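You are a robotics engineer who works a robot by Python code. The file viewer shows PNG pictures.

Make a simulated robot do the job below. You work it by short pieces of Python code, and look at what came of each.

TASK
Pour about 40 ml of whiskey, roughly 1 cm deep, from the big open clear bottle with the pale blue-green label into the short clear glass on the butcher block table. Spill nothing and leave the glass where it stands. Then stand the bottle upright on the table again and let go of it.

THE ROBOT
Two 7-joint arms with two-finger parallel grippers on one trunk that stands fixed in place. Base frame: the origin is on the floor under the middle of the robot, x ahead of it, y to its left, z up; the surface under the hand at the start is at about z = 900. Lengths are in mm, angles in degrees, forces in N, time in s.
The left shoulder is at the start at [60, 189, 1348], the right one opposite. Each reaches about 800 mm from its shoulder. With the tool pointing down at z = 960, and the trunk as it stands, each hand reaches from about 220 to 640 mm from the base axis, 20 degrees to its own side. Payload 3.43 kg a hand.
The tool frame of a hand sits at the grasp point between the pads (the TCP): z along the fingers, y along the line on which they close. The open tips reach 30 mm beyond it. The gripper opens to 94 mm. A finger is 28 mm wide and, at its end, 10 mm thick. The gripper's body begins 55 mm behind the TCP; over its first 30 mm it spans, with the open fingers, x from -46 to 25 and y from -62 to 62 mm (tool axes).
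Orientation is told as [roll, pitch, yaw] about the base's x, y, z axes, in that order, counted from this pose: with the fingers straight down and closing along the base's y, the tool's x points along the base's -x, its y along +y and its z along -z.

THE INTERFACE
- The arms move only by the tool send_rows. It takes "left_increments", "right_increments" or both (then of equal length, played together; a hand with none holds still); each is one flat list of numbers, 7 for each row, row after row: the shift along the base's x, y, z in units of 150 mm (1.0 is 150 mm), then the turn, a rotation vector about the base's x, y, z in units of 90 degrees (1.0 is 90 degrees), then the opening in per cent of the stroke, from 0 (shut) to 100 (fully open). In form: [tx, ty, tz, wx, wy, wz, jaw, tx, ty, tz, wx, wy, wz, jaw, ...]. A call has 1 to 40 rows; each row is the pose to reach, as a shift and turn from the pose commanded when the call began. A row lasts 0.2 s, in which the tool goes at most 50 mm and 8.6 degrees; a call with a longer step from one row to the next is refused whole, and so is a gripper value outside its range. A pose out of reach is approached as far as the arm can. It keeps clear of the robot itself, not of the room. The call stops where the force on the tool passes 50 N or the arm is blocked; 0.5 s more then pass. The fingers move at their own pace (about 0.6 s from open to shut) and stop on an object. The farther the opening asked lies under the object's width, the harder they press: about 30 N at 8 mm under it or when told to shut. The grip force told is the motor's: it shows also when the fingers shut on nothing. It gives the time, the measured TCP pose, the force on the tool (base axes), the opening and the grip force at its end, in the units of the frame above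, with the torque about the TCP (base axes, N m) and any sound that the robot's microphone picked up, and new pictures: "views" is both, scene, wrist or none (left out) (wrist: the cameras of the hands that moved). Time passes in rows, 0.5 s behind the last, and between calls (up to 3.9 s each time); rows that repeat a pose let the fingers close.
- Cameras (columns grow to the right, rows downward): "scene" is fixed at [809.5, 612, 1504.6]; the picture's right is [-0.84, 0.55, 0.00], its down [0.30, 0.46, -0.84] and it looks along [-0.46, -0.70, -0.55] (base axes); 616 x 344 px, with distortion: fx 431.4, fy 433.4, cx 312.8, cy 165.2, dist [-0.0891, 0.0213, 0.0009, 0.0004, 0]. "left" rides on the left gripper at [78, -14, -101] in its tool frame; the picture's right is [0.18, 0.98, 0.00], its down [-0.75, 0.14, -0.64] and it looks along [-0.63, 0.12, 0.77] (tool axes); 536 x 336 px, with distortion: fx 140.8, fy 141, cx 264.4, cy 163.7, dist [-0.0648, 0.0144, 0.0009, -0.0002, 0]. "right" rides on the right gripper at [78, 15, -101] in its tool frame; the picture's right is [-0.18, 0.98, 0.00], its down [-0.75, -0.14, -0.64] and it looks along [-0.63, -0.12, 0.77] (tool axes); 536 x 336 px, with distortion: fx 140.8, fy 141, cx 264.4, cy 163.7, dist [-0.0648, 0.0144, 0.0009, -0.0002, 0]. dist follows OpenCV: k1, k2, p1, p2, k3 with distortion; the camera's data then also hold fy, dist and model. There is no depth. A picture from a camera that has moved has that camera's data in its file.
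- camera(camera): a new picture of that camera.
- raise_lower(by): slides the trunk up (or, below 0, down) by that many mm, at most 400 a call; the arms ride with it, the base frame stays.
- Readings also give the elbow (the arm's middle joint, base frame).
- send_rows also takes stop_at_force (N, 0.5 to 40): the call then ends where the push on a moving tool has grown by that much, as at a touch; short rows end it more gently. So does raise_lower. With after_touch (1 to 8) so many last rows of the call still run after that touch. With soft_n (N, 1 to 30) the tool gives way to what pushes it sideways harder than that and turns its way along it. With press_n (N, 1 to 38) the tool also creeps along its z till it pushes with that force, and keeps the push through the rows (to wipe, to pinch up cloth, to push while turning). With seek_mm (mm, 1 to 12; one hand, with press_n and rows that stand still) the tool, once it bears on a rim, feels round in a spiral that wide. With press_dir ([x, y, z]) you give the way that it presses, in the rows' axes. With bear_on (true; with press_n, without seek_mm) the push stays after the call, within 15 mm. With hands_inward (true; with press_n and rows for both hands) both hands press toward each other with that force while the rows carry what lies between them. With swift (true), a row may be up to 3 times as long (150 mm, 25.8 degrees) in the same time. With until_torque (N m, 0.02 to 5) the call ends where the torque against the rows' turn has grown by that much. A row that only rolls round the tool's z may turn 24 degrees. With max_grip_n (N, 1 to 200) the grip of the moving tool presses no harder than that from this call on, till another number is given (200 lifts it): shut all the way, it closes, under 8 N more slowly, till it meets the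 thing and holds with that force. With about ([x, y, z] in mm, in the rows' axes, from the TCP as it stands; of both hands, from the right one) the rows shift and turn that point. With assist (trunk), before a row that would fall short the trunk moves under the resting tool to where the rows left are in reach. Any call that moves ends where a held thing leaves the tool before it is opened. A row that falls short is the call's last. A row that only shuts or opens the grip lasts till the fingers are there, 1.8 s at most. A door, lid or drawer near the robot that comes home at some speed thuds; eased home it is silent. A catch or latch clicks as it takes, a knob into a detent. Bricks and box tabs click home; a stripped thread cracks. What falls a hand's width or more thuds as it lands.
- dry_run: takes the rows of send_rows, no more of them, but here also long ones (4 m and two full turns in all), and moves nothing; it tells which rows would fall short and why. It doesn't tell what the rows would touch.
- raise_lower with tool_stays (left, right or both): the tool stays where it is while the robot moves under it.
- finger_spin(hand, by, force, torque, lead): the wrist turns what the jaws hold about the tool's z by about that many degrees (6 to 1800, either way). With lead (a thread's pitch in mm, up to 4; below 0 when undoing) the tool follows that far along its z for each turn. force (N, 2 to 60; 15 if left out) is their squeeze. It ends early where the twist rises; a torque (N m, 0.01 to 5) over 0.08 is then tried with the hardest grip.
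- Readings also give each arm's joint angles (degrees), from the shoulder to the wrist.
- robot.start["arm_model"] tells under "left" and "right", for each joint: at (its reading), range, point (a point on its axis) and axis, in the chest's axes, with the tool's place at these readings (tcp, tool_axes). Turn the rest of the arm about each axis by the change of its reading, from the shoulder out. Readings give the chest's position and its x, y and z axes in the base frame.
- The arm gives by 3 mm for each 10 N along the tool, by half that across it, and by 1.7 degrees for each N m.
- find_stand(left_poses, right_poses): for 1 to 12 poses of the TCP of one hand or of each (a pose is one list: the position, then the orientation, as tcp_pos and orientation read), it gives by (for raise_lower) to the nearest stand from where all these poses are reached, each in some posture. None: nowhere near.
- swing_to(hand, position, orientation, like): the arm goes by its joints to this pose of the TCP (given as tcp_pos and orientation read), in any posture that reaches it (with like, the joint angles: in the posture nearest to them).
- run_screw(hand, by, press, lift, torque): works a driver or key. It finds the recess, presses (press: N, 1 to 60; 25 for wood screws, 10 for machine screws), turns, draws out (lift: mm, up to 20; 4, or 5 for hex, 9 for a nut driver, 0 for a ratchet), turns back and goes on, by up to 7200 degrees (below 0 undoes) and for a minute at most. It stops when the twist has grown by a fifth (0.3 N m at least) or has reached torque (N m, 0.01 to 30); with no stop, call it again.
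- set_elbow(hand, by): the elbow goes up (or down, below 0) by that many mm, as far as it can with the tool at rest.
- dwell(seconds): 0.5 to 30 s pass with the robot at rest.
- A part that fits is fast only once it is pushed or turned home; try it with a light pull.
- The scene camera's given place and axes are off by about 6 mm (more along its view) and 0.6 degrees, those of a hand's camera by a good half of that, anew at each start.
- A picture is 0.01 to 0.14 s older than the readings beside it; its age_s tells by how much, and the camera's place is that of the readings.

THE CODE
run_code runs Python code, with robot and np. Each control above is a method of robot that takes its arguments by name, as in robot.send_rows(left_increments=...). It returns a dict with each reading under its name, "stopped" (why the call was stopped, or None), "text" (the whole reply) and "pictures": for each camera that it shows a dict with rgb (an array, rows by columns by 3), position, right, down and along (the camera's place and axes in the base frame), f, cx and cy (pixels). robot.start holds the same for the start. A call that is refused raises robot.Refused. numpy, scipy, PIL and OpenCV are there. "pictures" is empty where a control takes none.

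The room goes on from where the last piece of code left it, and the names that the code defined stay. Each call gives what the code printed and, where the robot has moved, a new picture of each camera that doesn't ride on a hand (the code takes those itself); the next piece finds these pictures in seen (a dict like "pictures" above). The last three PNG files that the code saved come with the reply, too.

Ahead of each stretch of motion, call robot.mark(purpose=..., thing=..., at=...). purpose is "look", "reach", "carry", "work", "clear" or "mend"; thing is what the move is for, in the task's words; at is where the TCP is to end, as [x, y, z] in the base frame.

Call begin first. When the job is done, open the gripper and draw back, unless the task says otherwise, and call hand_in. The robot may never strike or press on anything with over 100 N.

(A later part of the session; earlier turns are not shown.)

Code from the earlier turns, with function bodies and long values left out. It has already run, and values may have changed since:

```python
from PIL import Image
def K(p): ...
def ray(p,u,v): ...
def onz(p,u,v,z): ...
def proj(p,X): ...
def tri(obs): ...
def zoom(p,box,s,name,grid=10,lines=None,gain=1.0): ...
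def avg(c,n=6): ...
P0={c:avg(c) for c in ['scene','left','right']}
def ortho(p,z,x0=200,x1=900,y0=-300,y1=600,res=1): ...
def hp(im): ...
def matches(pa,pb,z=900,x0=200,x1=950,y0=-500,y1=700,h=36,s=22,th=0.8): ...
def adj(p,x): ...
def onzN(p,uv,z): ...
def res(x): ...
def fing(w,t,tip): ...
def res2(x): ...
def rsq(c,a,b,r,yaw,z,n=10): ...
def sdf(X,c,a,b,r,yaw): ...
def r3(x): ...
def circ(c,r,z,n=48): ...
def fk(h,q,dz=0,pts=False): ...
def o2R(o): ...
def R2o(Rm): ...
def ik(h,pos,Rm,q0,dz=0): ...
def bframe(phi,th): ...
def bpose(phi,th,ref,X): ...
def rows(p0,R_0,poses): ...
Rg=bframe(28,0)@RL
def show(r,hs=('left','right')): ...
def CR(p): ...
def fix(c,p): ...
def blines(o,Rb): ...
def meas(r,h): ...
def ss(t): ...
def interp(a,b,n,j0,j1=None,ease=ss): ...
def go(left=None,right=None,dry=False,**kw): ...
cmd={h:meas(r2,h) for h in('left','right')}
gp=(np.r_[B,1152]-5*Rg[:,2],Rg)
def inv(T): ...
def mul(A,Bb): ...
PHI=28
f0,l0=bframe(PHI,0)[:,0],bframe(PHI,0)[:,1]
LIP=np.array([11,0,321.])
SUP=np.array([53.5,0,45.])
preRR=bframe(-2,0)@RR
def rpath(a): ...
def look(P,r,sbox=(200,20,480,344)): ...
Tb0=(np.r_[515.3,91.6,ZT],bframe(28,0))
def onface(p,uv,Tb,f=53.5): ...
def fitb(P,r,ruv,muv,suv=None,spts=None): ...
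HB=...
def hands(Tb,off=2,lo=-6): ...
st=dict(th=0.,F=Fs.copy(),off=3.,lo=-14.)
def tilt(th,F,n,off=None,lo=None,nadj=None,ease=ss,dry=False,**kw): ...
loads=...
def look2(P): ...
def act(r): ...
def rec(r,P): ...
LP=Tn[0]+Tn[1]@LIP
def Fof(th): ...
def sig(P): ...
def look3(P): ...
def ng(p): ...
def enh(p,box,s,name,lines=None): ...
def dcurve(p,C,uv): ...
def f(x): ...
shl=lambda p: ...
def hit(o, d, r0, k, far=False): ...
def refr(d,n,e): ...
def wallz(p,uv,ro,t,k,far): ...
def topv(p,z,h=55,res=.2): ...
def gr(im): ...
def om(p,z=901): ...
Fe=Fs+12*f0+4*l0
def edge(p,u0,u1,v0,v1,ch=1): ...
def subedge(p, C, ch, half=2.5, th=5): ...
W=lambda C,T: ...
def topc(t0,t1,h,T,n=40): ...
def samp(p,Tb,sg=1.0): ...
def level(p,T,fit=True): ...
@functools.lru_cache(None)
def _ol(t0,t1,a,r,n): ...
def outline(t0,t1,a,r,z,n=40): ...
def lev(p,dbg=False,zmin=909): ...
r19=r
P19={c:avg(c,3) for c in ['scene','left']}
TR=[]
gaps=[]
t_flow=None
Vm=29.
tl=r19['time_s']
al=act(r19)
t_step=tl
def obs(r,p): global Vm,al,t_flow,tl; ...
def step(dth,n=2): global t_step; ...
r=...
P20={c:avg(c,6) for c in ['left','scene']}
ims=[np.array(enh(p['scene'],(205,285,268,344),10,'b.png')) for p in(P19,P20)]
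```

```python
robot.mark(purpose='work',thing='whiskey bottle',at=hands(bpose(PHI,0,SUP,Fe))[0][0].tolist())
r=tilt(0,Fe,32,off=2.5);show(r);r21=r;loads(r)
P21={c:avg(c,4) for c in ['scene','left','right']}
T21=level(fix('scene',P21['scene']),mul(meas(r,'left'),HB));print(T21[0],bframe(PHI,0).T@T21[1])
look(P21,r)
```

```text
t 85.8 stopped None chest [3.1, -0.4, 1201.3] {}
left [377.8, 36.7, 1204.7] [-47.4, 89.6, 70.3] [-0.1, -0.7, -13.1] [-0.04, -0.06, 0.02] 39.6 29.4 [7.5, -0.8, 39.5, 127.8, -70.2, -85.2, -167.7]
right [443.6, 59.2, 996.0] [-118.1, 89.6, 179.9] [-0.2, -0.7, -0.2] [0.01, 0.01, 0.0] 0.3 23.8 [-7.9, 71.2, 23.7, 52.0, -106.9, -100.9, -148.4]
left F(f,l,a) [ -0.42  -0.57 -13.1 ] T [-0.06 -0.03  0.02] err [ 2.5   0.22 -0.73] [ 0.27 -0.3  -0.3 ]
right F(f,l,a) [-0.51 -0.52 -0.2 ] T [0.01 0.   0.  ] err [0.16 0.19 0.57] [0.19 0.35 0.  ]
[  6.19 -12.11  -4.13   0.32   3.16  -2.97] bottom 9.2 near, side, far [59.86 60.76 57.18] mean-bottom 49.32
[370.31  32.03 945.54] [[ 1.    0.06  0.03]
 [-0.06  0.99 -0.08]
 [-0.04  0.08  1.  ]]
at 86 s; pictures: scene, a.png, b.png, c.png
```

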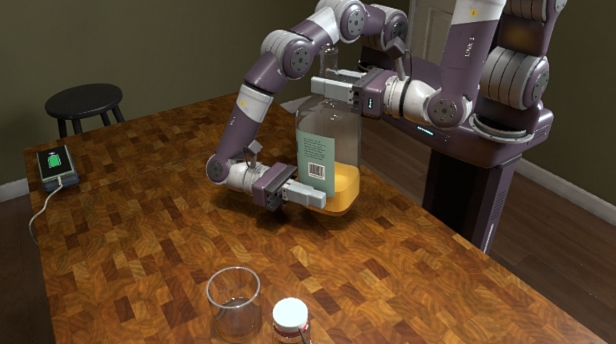

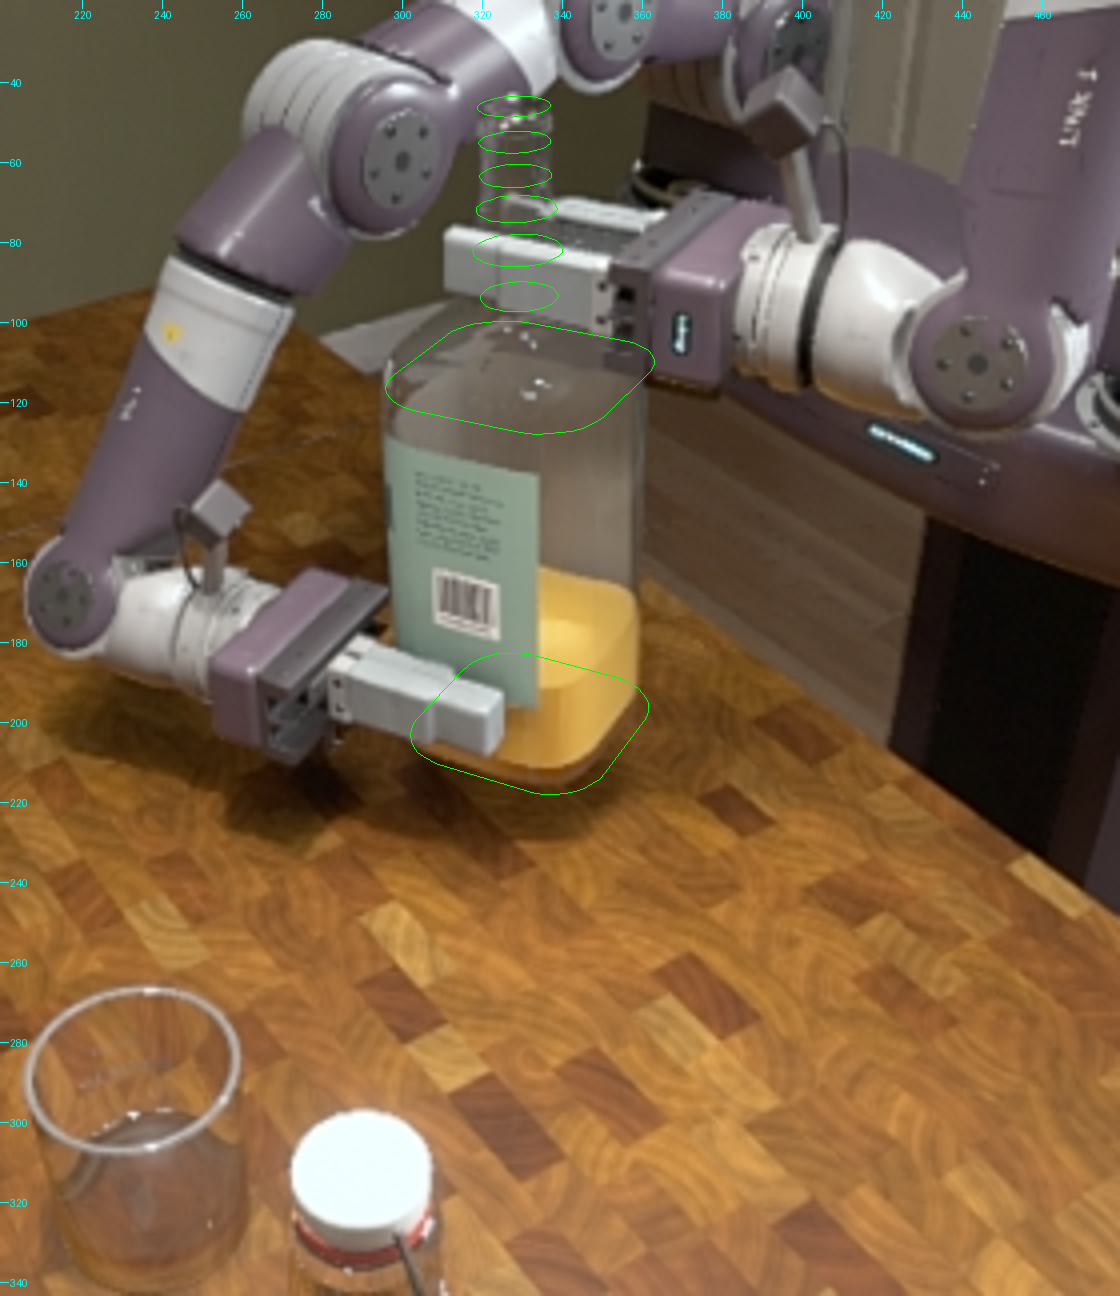

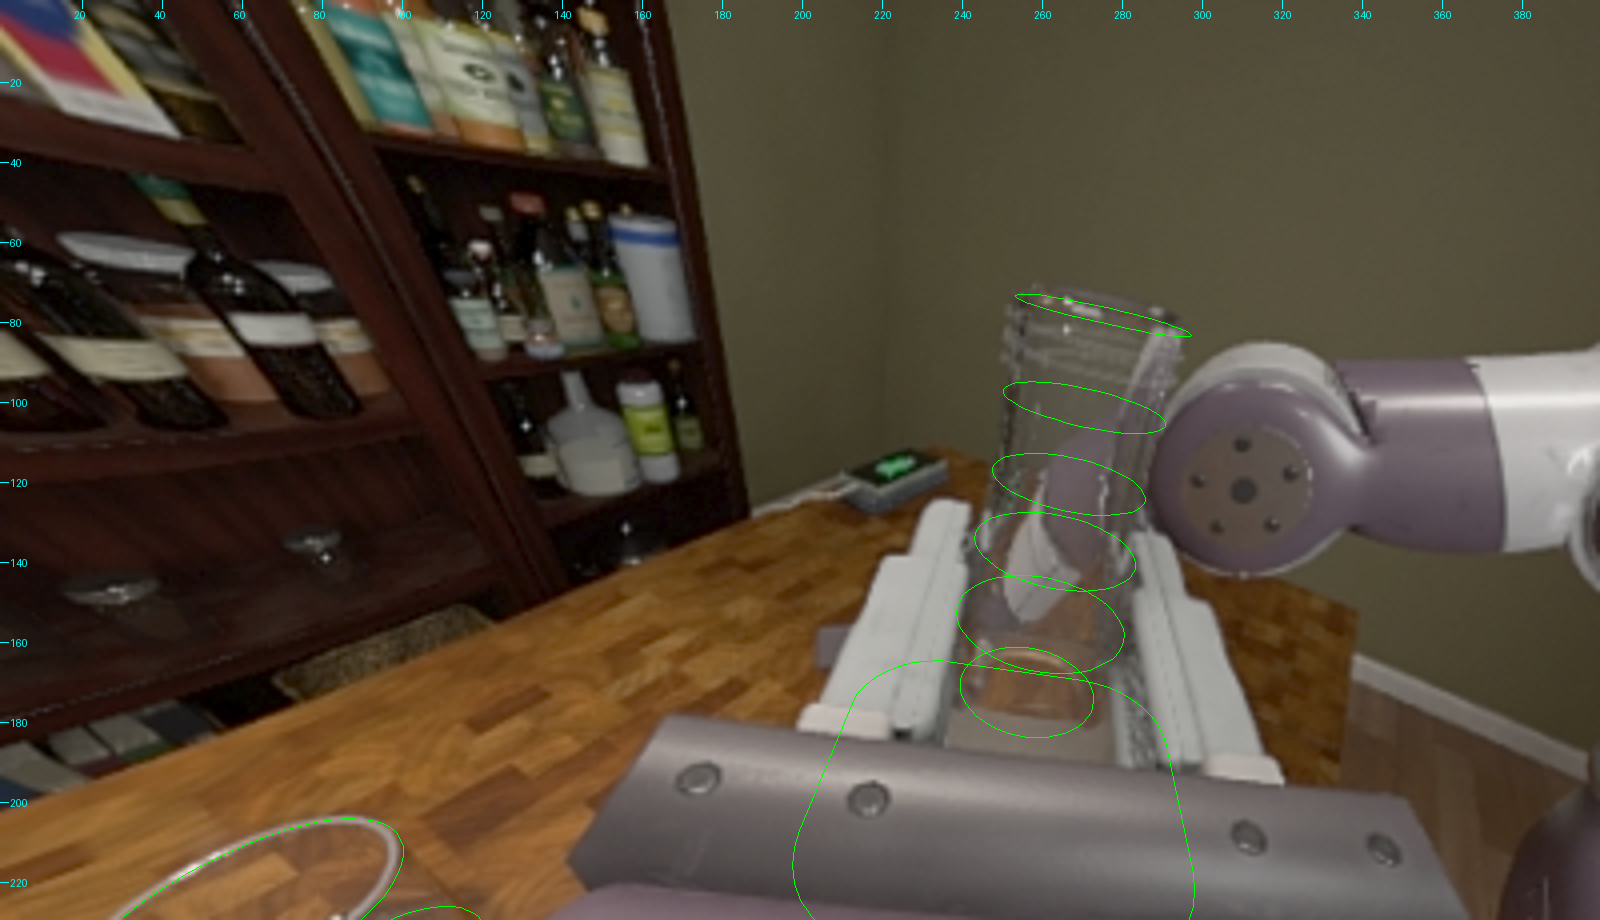

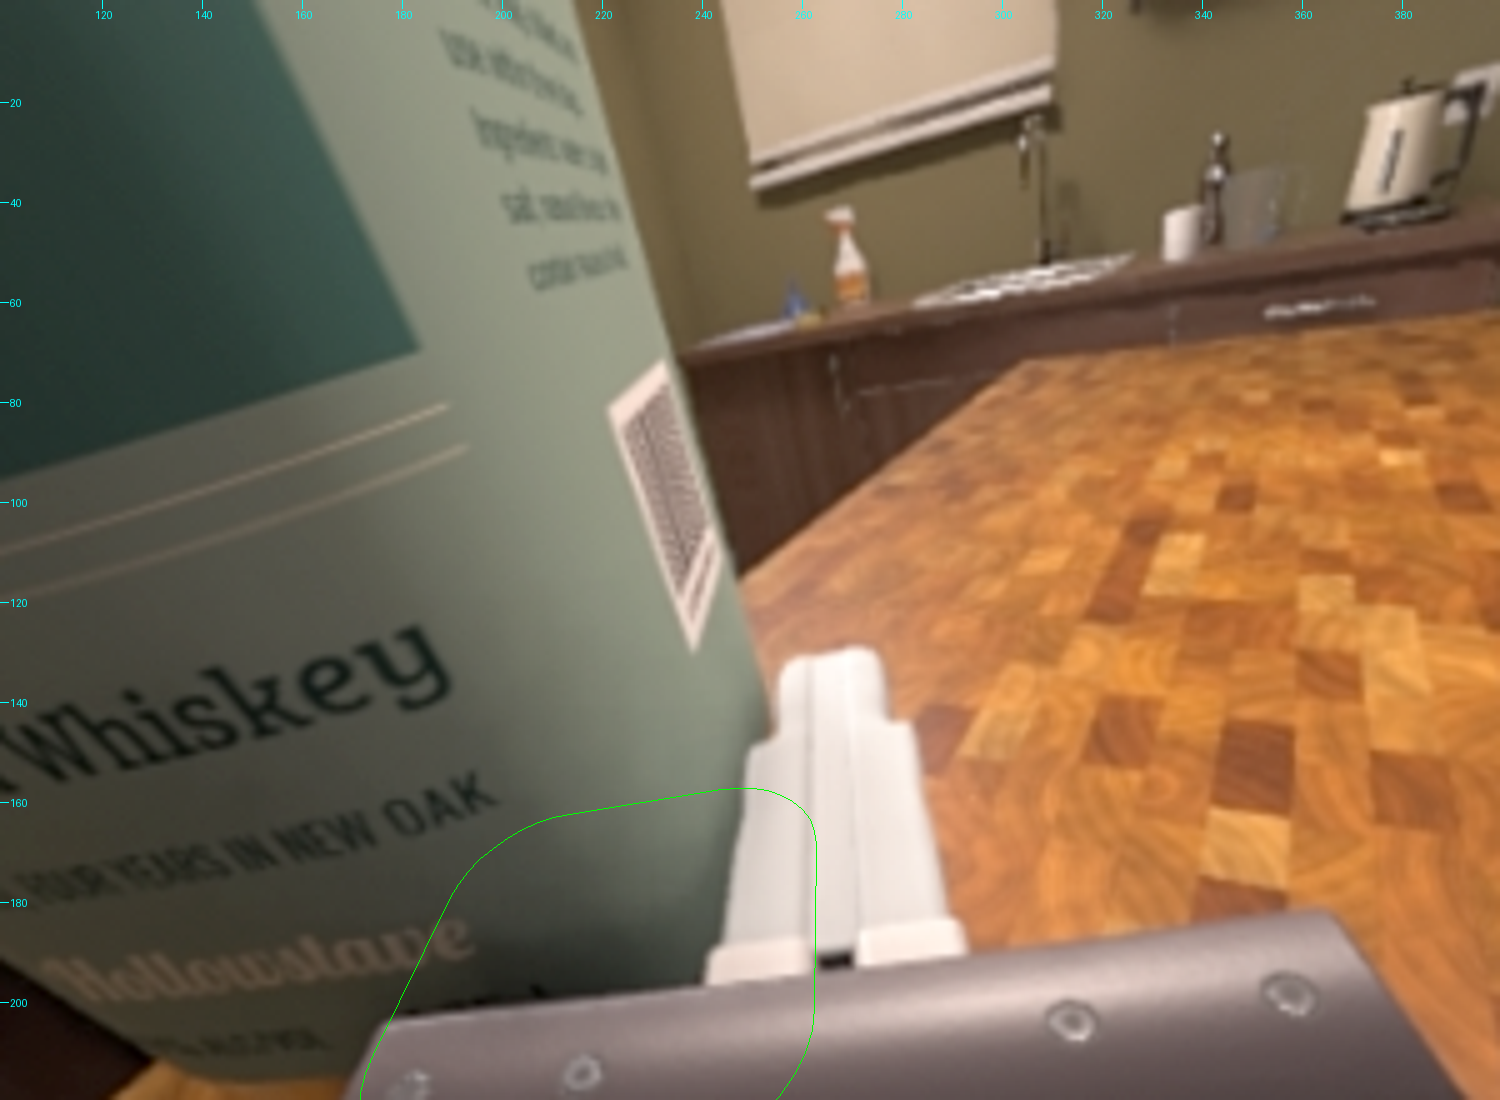

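```python
N=22
endR=(np.array([462,-100,1050.]),preRR);a=cmd['right']
e=lambda t: 1-ss((1-t)**1.7)
pr=[];c1=a[0]-75*l0+24*f0
for i,(p,Rm,j) in enumerate(interp(a,endR,N,0,ease=e)):
    s=e((i+1)/N);pr.append(((1-s)**2*a[0]+2*s*(1-s)*c1+s*s*endR[0],Rm,float(np.clip((i-15)*20,0,100))))
dn=(np.r_[gp[0][:2],1166],Rg)
pl=[(*cmd['left'],0)]*7+interp(cmd['left'],dn,15,0)
gaps=[]
for a_,b in zip(pl,pr):
    w=b[2]*.47
    Wp=np.array([[0,y,z] for y,z in[(w+10,30),(-w-10,30),(w+15,3),(-w-15,3),(-w-15,-20),(-w-19,-42),(-62,-55),(-40,-55),(0,-55)]])@b[1].T+b[0]
    gaps.append(sdf(Wp,(a_[0]-4*l0)[:2],107,107,29,28).min())
print(np.array(gaps));d=go(pl,pr,dry=True)['text'];print(d)
if 'every row' in d and min(gaps[6:])>12:
    robot.mark(purpose='carry',thing='whiskey bottle',at=[*gp[0][:2].tolist(),1156])
    r=go(pl,pr);show(r)
    if not r['stopped']:
        r=go(left=interp(cmd['left'],(dn[0]-[0,0,14],Rg),8,0,ease=lambda t:t),stop_at_force=9);show(r);print(r['text'][:300])
    P22={c:avg(c,3) for c in ['scene','left','right']}
    zoom(P22['scene'],(190,70,400,344),4,'a.png',gain=1.2,grid=20);zoom(P22['right'],(150,0,450,220),4,'b.png',grid=20)
```

```text
[  3.29   5.11   7.06   9.16  13.38  17.19  19.05  21.36  23.74  28.13
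  35.63  43.16  49.23  54.8   62.75  72.17  82.48  89.64  95.43  99.84
 103.   103.59]
every row is in reach
t 91.1 stopped None chest [4.1, 1.1, 1201.6] {}
left [515.1, 98.3, 1163.5] [-38.8, 89.7, 79.0] [0.3, 0.6, -12.9] [0.08, 0.06, -0.02] 39.6 29.0 [14.2, 25.0, 33.9, 96.1, -77.7, -84.1, -156.0]
right [461.9, -99.2, 1050.1] [-105.3, 89.9, 163.0] [0.4, -0.1, -0.1] [0.04, 0.0, 0.01] 94.2 0.0 [16.5, 47.3, 37.0, 74.3, -103.6, -95.3, -159.2]
t 92.8 stopped stopped in row 6 (left hand): the force on the tool changed by as much as was asked; the commanded pose now lies on the row's line, as far along as the tool got chest [3.6, 1.2, 1201.6] {}
left [514.4, 98.7, 1158.5] [-69.8, 89.7, 48.0] [-0.7, -0.4, -9.5] [0.0, -0.02, 0.02] 39.6 29.2 [14.4, 25.8, 34.3, 95.6, -77.7, -84.5, -156.7]
right [461.6, -99.2, 1050.2] [-104.4, 90.0, 163.6] [-0.4, -0.5, 0.0] [0.01, 0.03, 0.01] 94.2 0.1 [16.5, 47.3, 36.9, 74.3, -103.6, -95.3, -159.2]
time_s: 92.8
left_tcp_pos: [514.4, 98.7, 1158.5]
left_orientation: [-69.8, 89.7, 48.0]
left_force: [-0.7, -0.4, -9.5]
left_torque: [0.0, -0.02, 0.02]
left_finger_gap: 39.6
left_grasp_force: 29.2
left_joint angles: [14.4, 25.8, 34.3, 95.6, -77.7, -84.5, -156.7]
left_elbow: [278.3, 243.9, 1395.0]
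righ
at 93 s; pictures: scene, a.png, b.png
```

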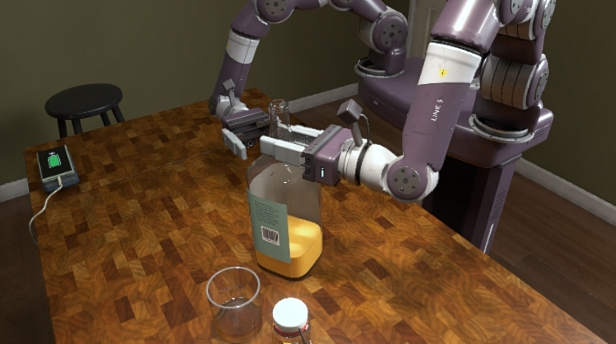

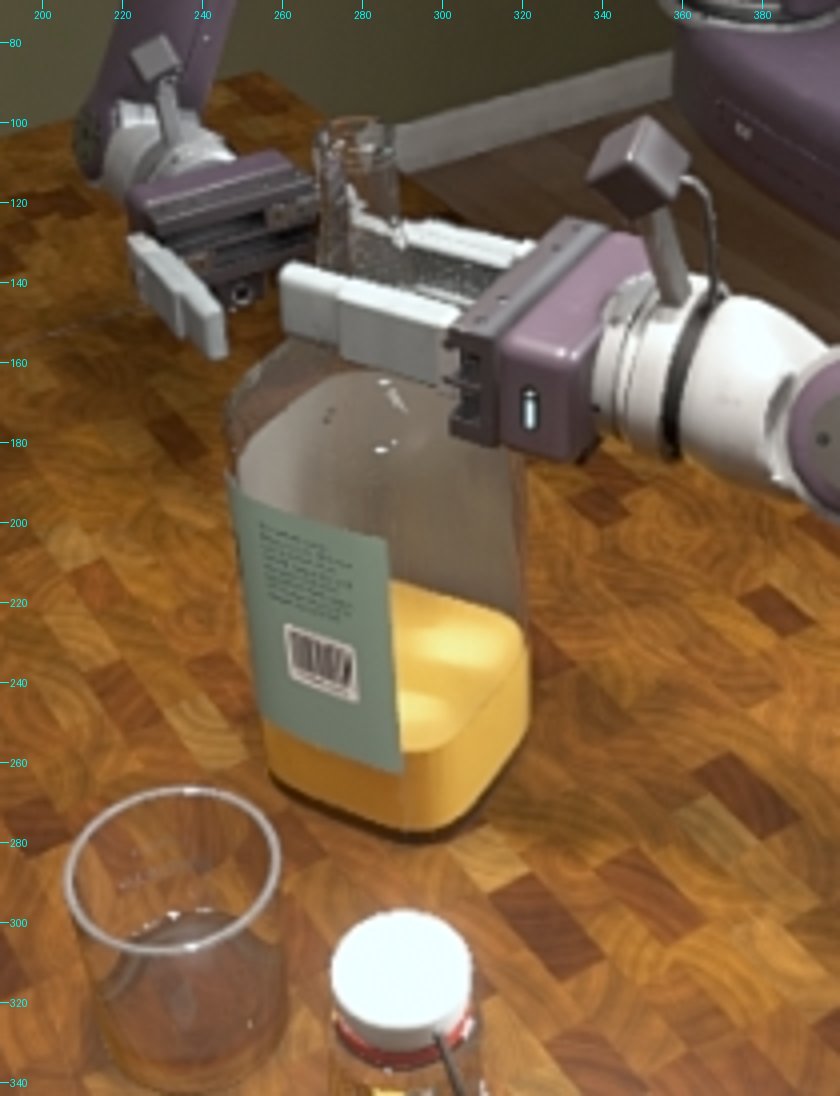

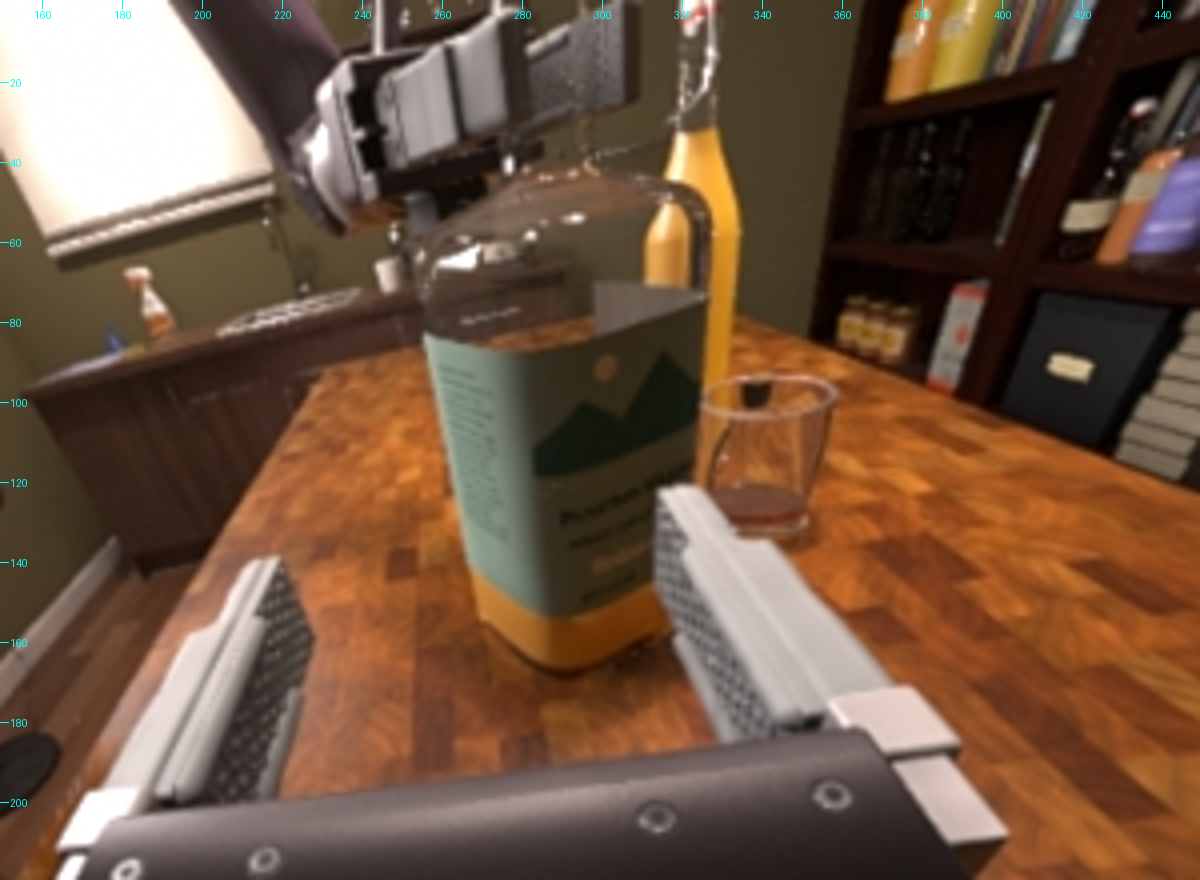

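```python
a=cmd['left'];flat=(a[0]+4*l0-[0,0,2.5],a[1])
robot.mark(purpose='carry',thing='whiskey bottle',at=flat[0].tolist())
r=go(left=interp(a,flat,3,0));show(r,['left'])
if r['left_force'][2]>-9 and not r['stopped']:
    back=(flat[0]+125*l0+[0,0,35],flat[1])
    robot.mark(purpose='clear',thing='whiskey bottle',at=back[0].tolist())
    path=[(*flat,50),(*flat,75)]+interp(flat,back,8,100)
    d=go(left=path,dry=True)['text'];print(d)
    if 'every row' in d:
        r=go(left=path);show(r)
P23={c:avg(c,6) for c in ['scene','left','right']}
level(fix('scene',P23['scene']),(Tb0[0]+2*l0,Tb0[1]))
ims=[np.array(zoom(p['scene'],(170,80,380,344),4,'a.png',gain=1.2,grid=20)) for p in(P0,P23)]
Image.fromarray(np.hstack(ims)).save('a.png')
zoom(P23['right'],(240,0,400,180),6,'b.png',grid=20)
```

```text
t 93.6 stopped None chest [3.3, 0.2, 1200.5] {}
left [513.1, 102.7, 1159.0] [-117.0, 89.6, 0.9] [0.8, 1.0, -5.6] [-0.13, -0.11, 0.02] 39.6 28.3 [14.8, 25.8, 34.6, 95.7, -78.0, -85.0, -157.2]
every row is in reach
t 97.8 stopped None chest [3.2, 0.8, 1201.0] {}
left [453.9, 210.0, 1192.8] [-114.5, 89.7, 3.5] [-0.5, 0.4, 0.3] [0.01, 0.0, 0.02] 93.8 0.1 [34.5, 19.6, 33.9, 98.8, -95.8, -93.2, -153.0]
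right [461.7, -100.4, 1051.4] [-106.9, 89.9, 161.3] [0.0, -0.4, 0.4] [0.0, 0.0, -0.03] 94.2 0.0 [16.4, 47.5, 36.8, 74.1, -103.6, -95.3, -159.1]
[ 1.91  3.5  -0.13 -0.4   0.99 -0.89] bottom 9.48 near, side, far [60.98 61.38 57.05] mean-bottom 49.53
at 98 s; pictures: scene, a.png, b.png
```

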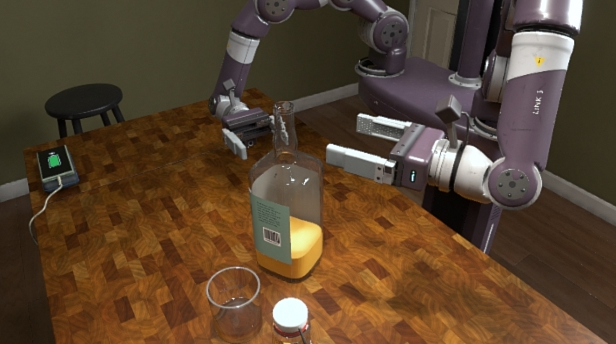

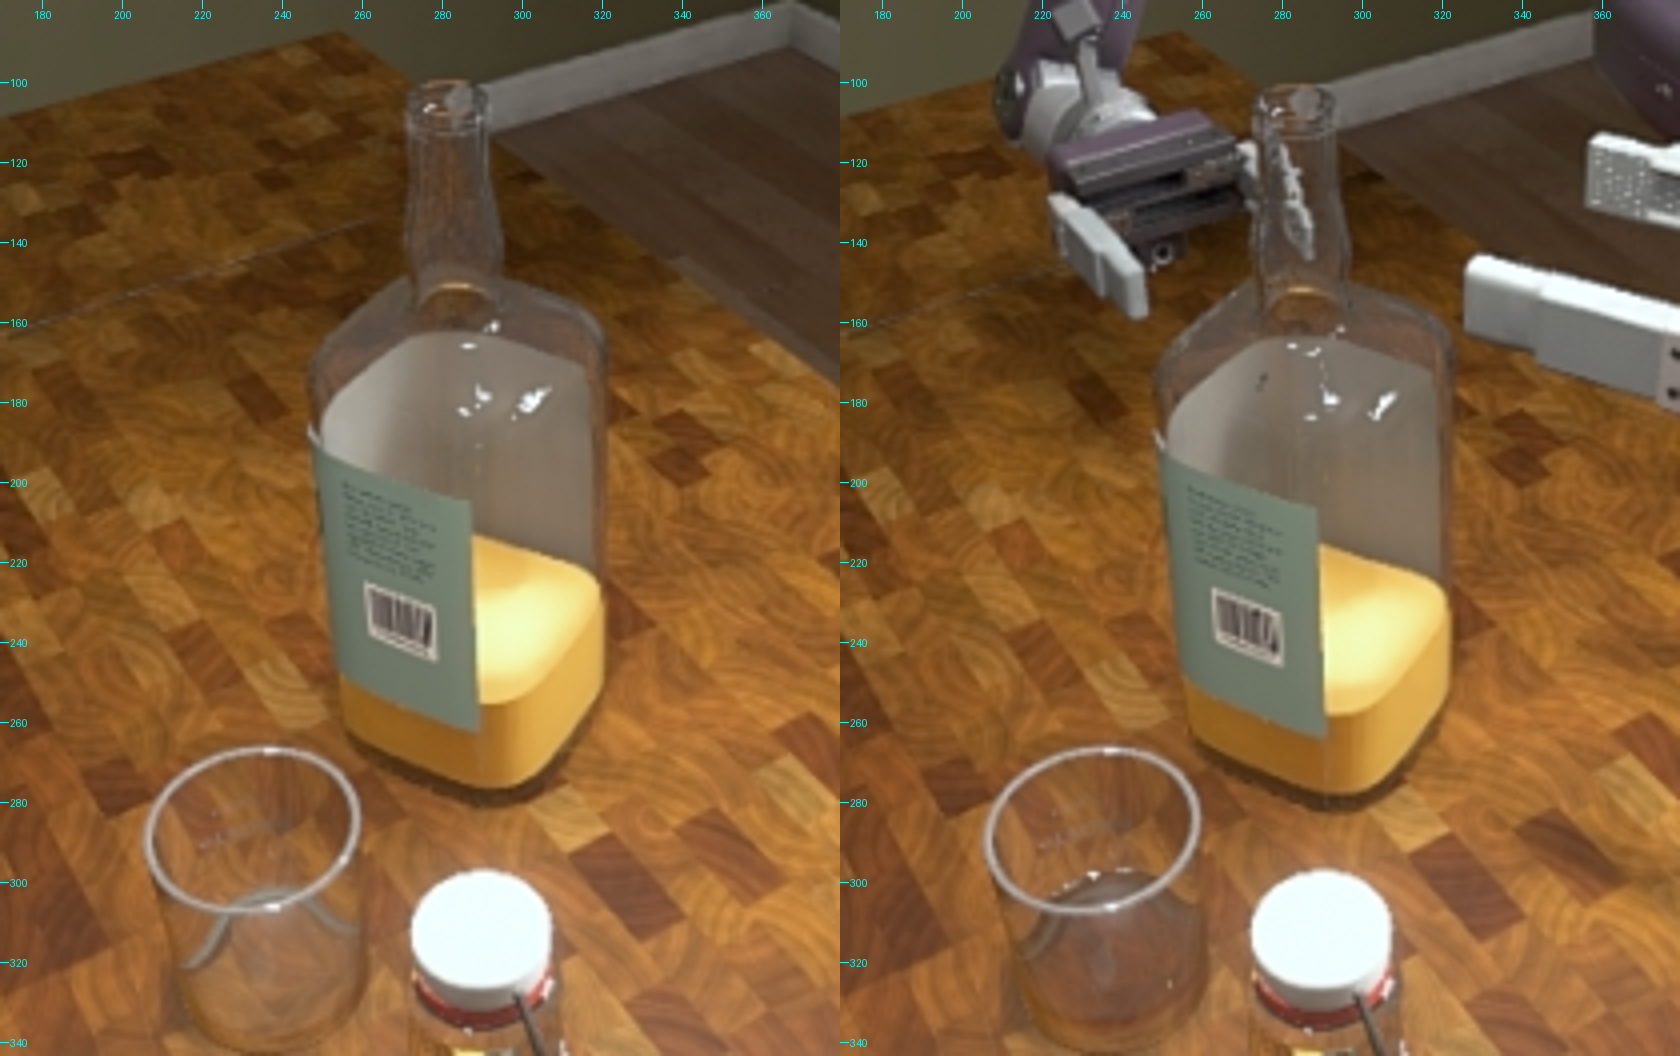

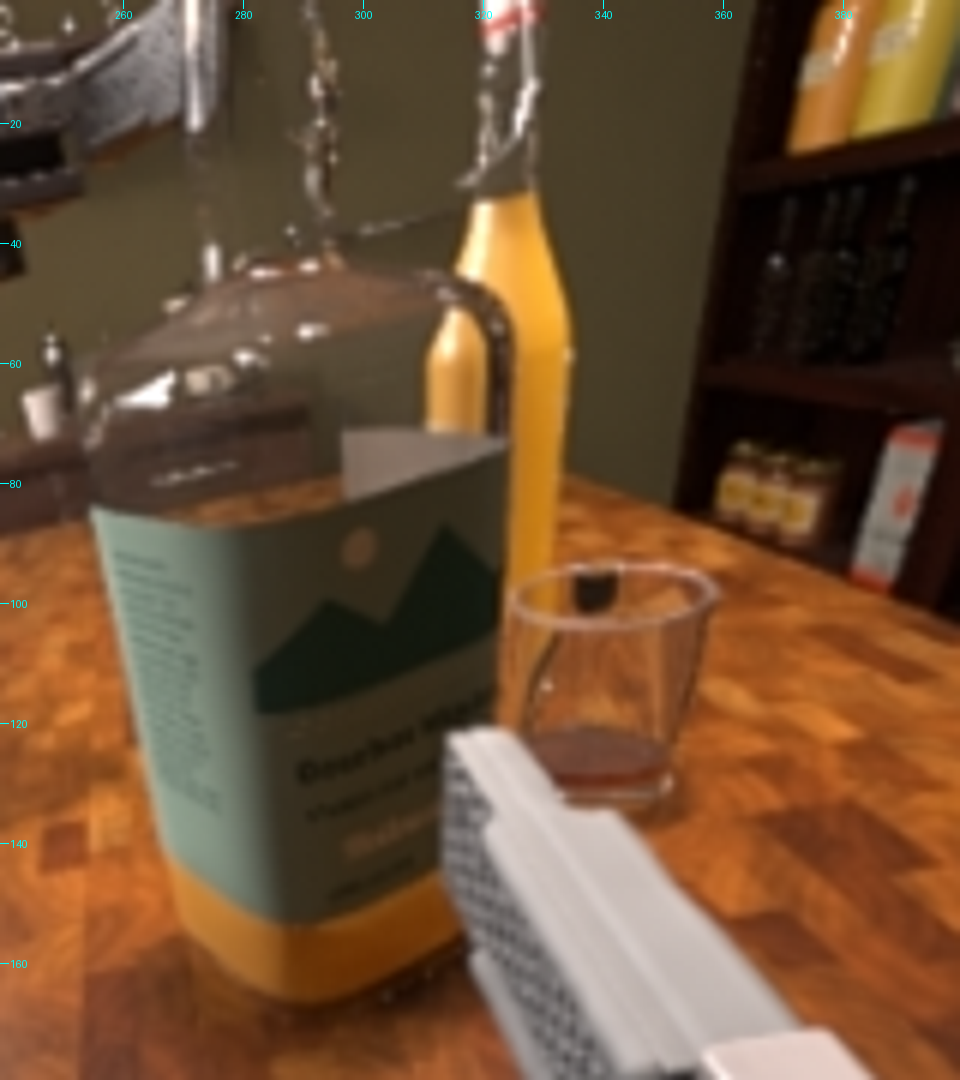

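Request:
hand_in()

```text
Handed in.
```

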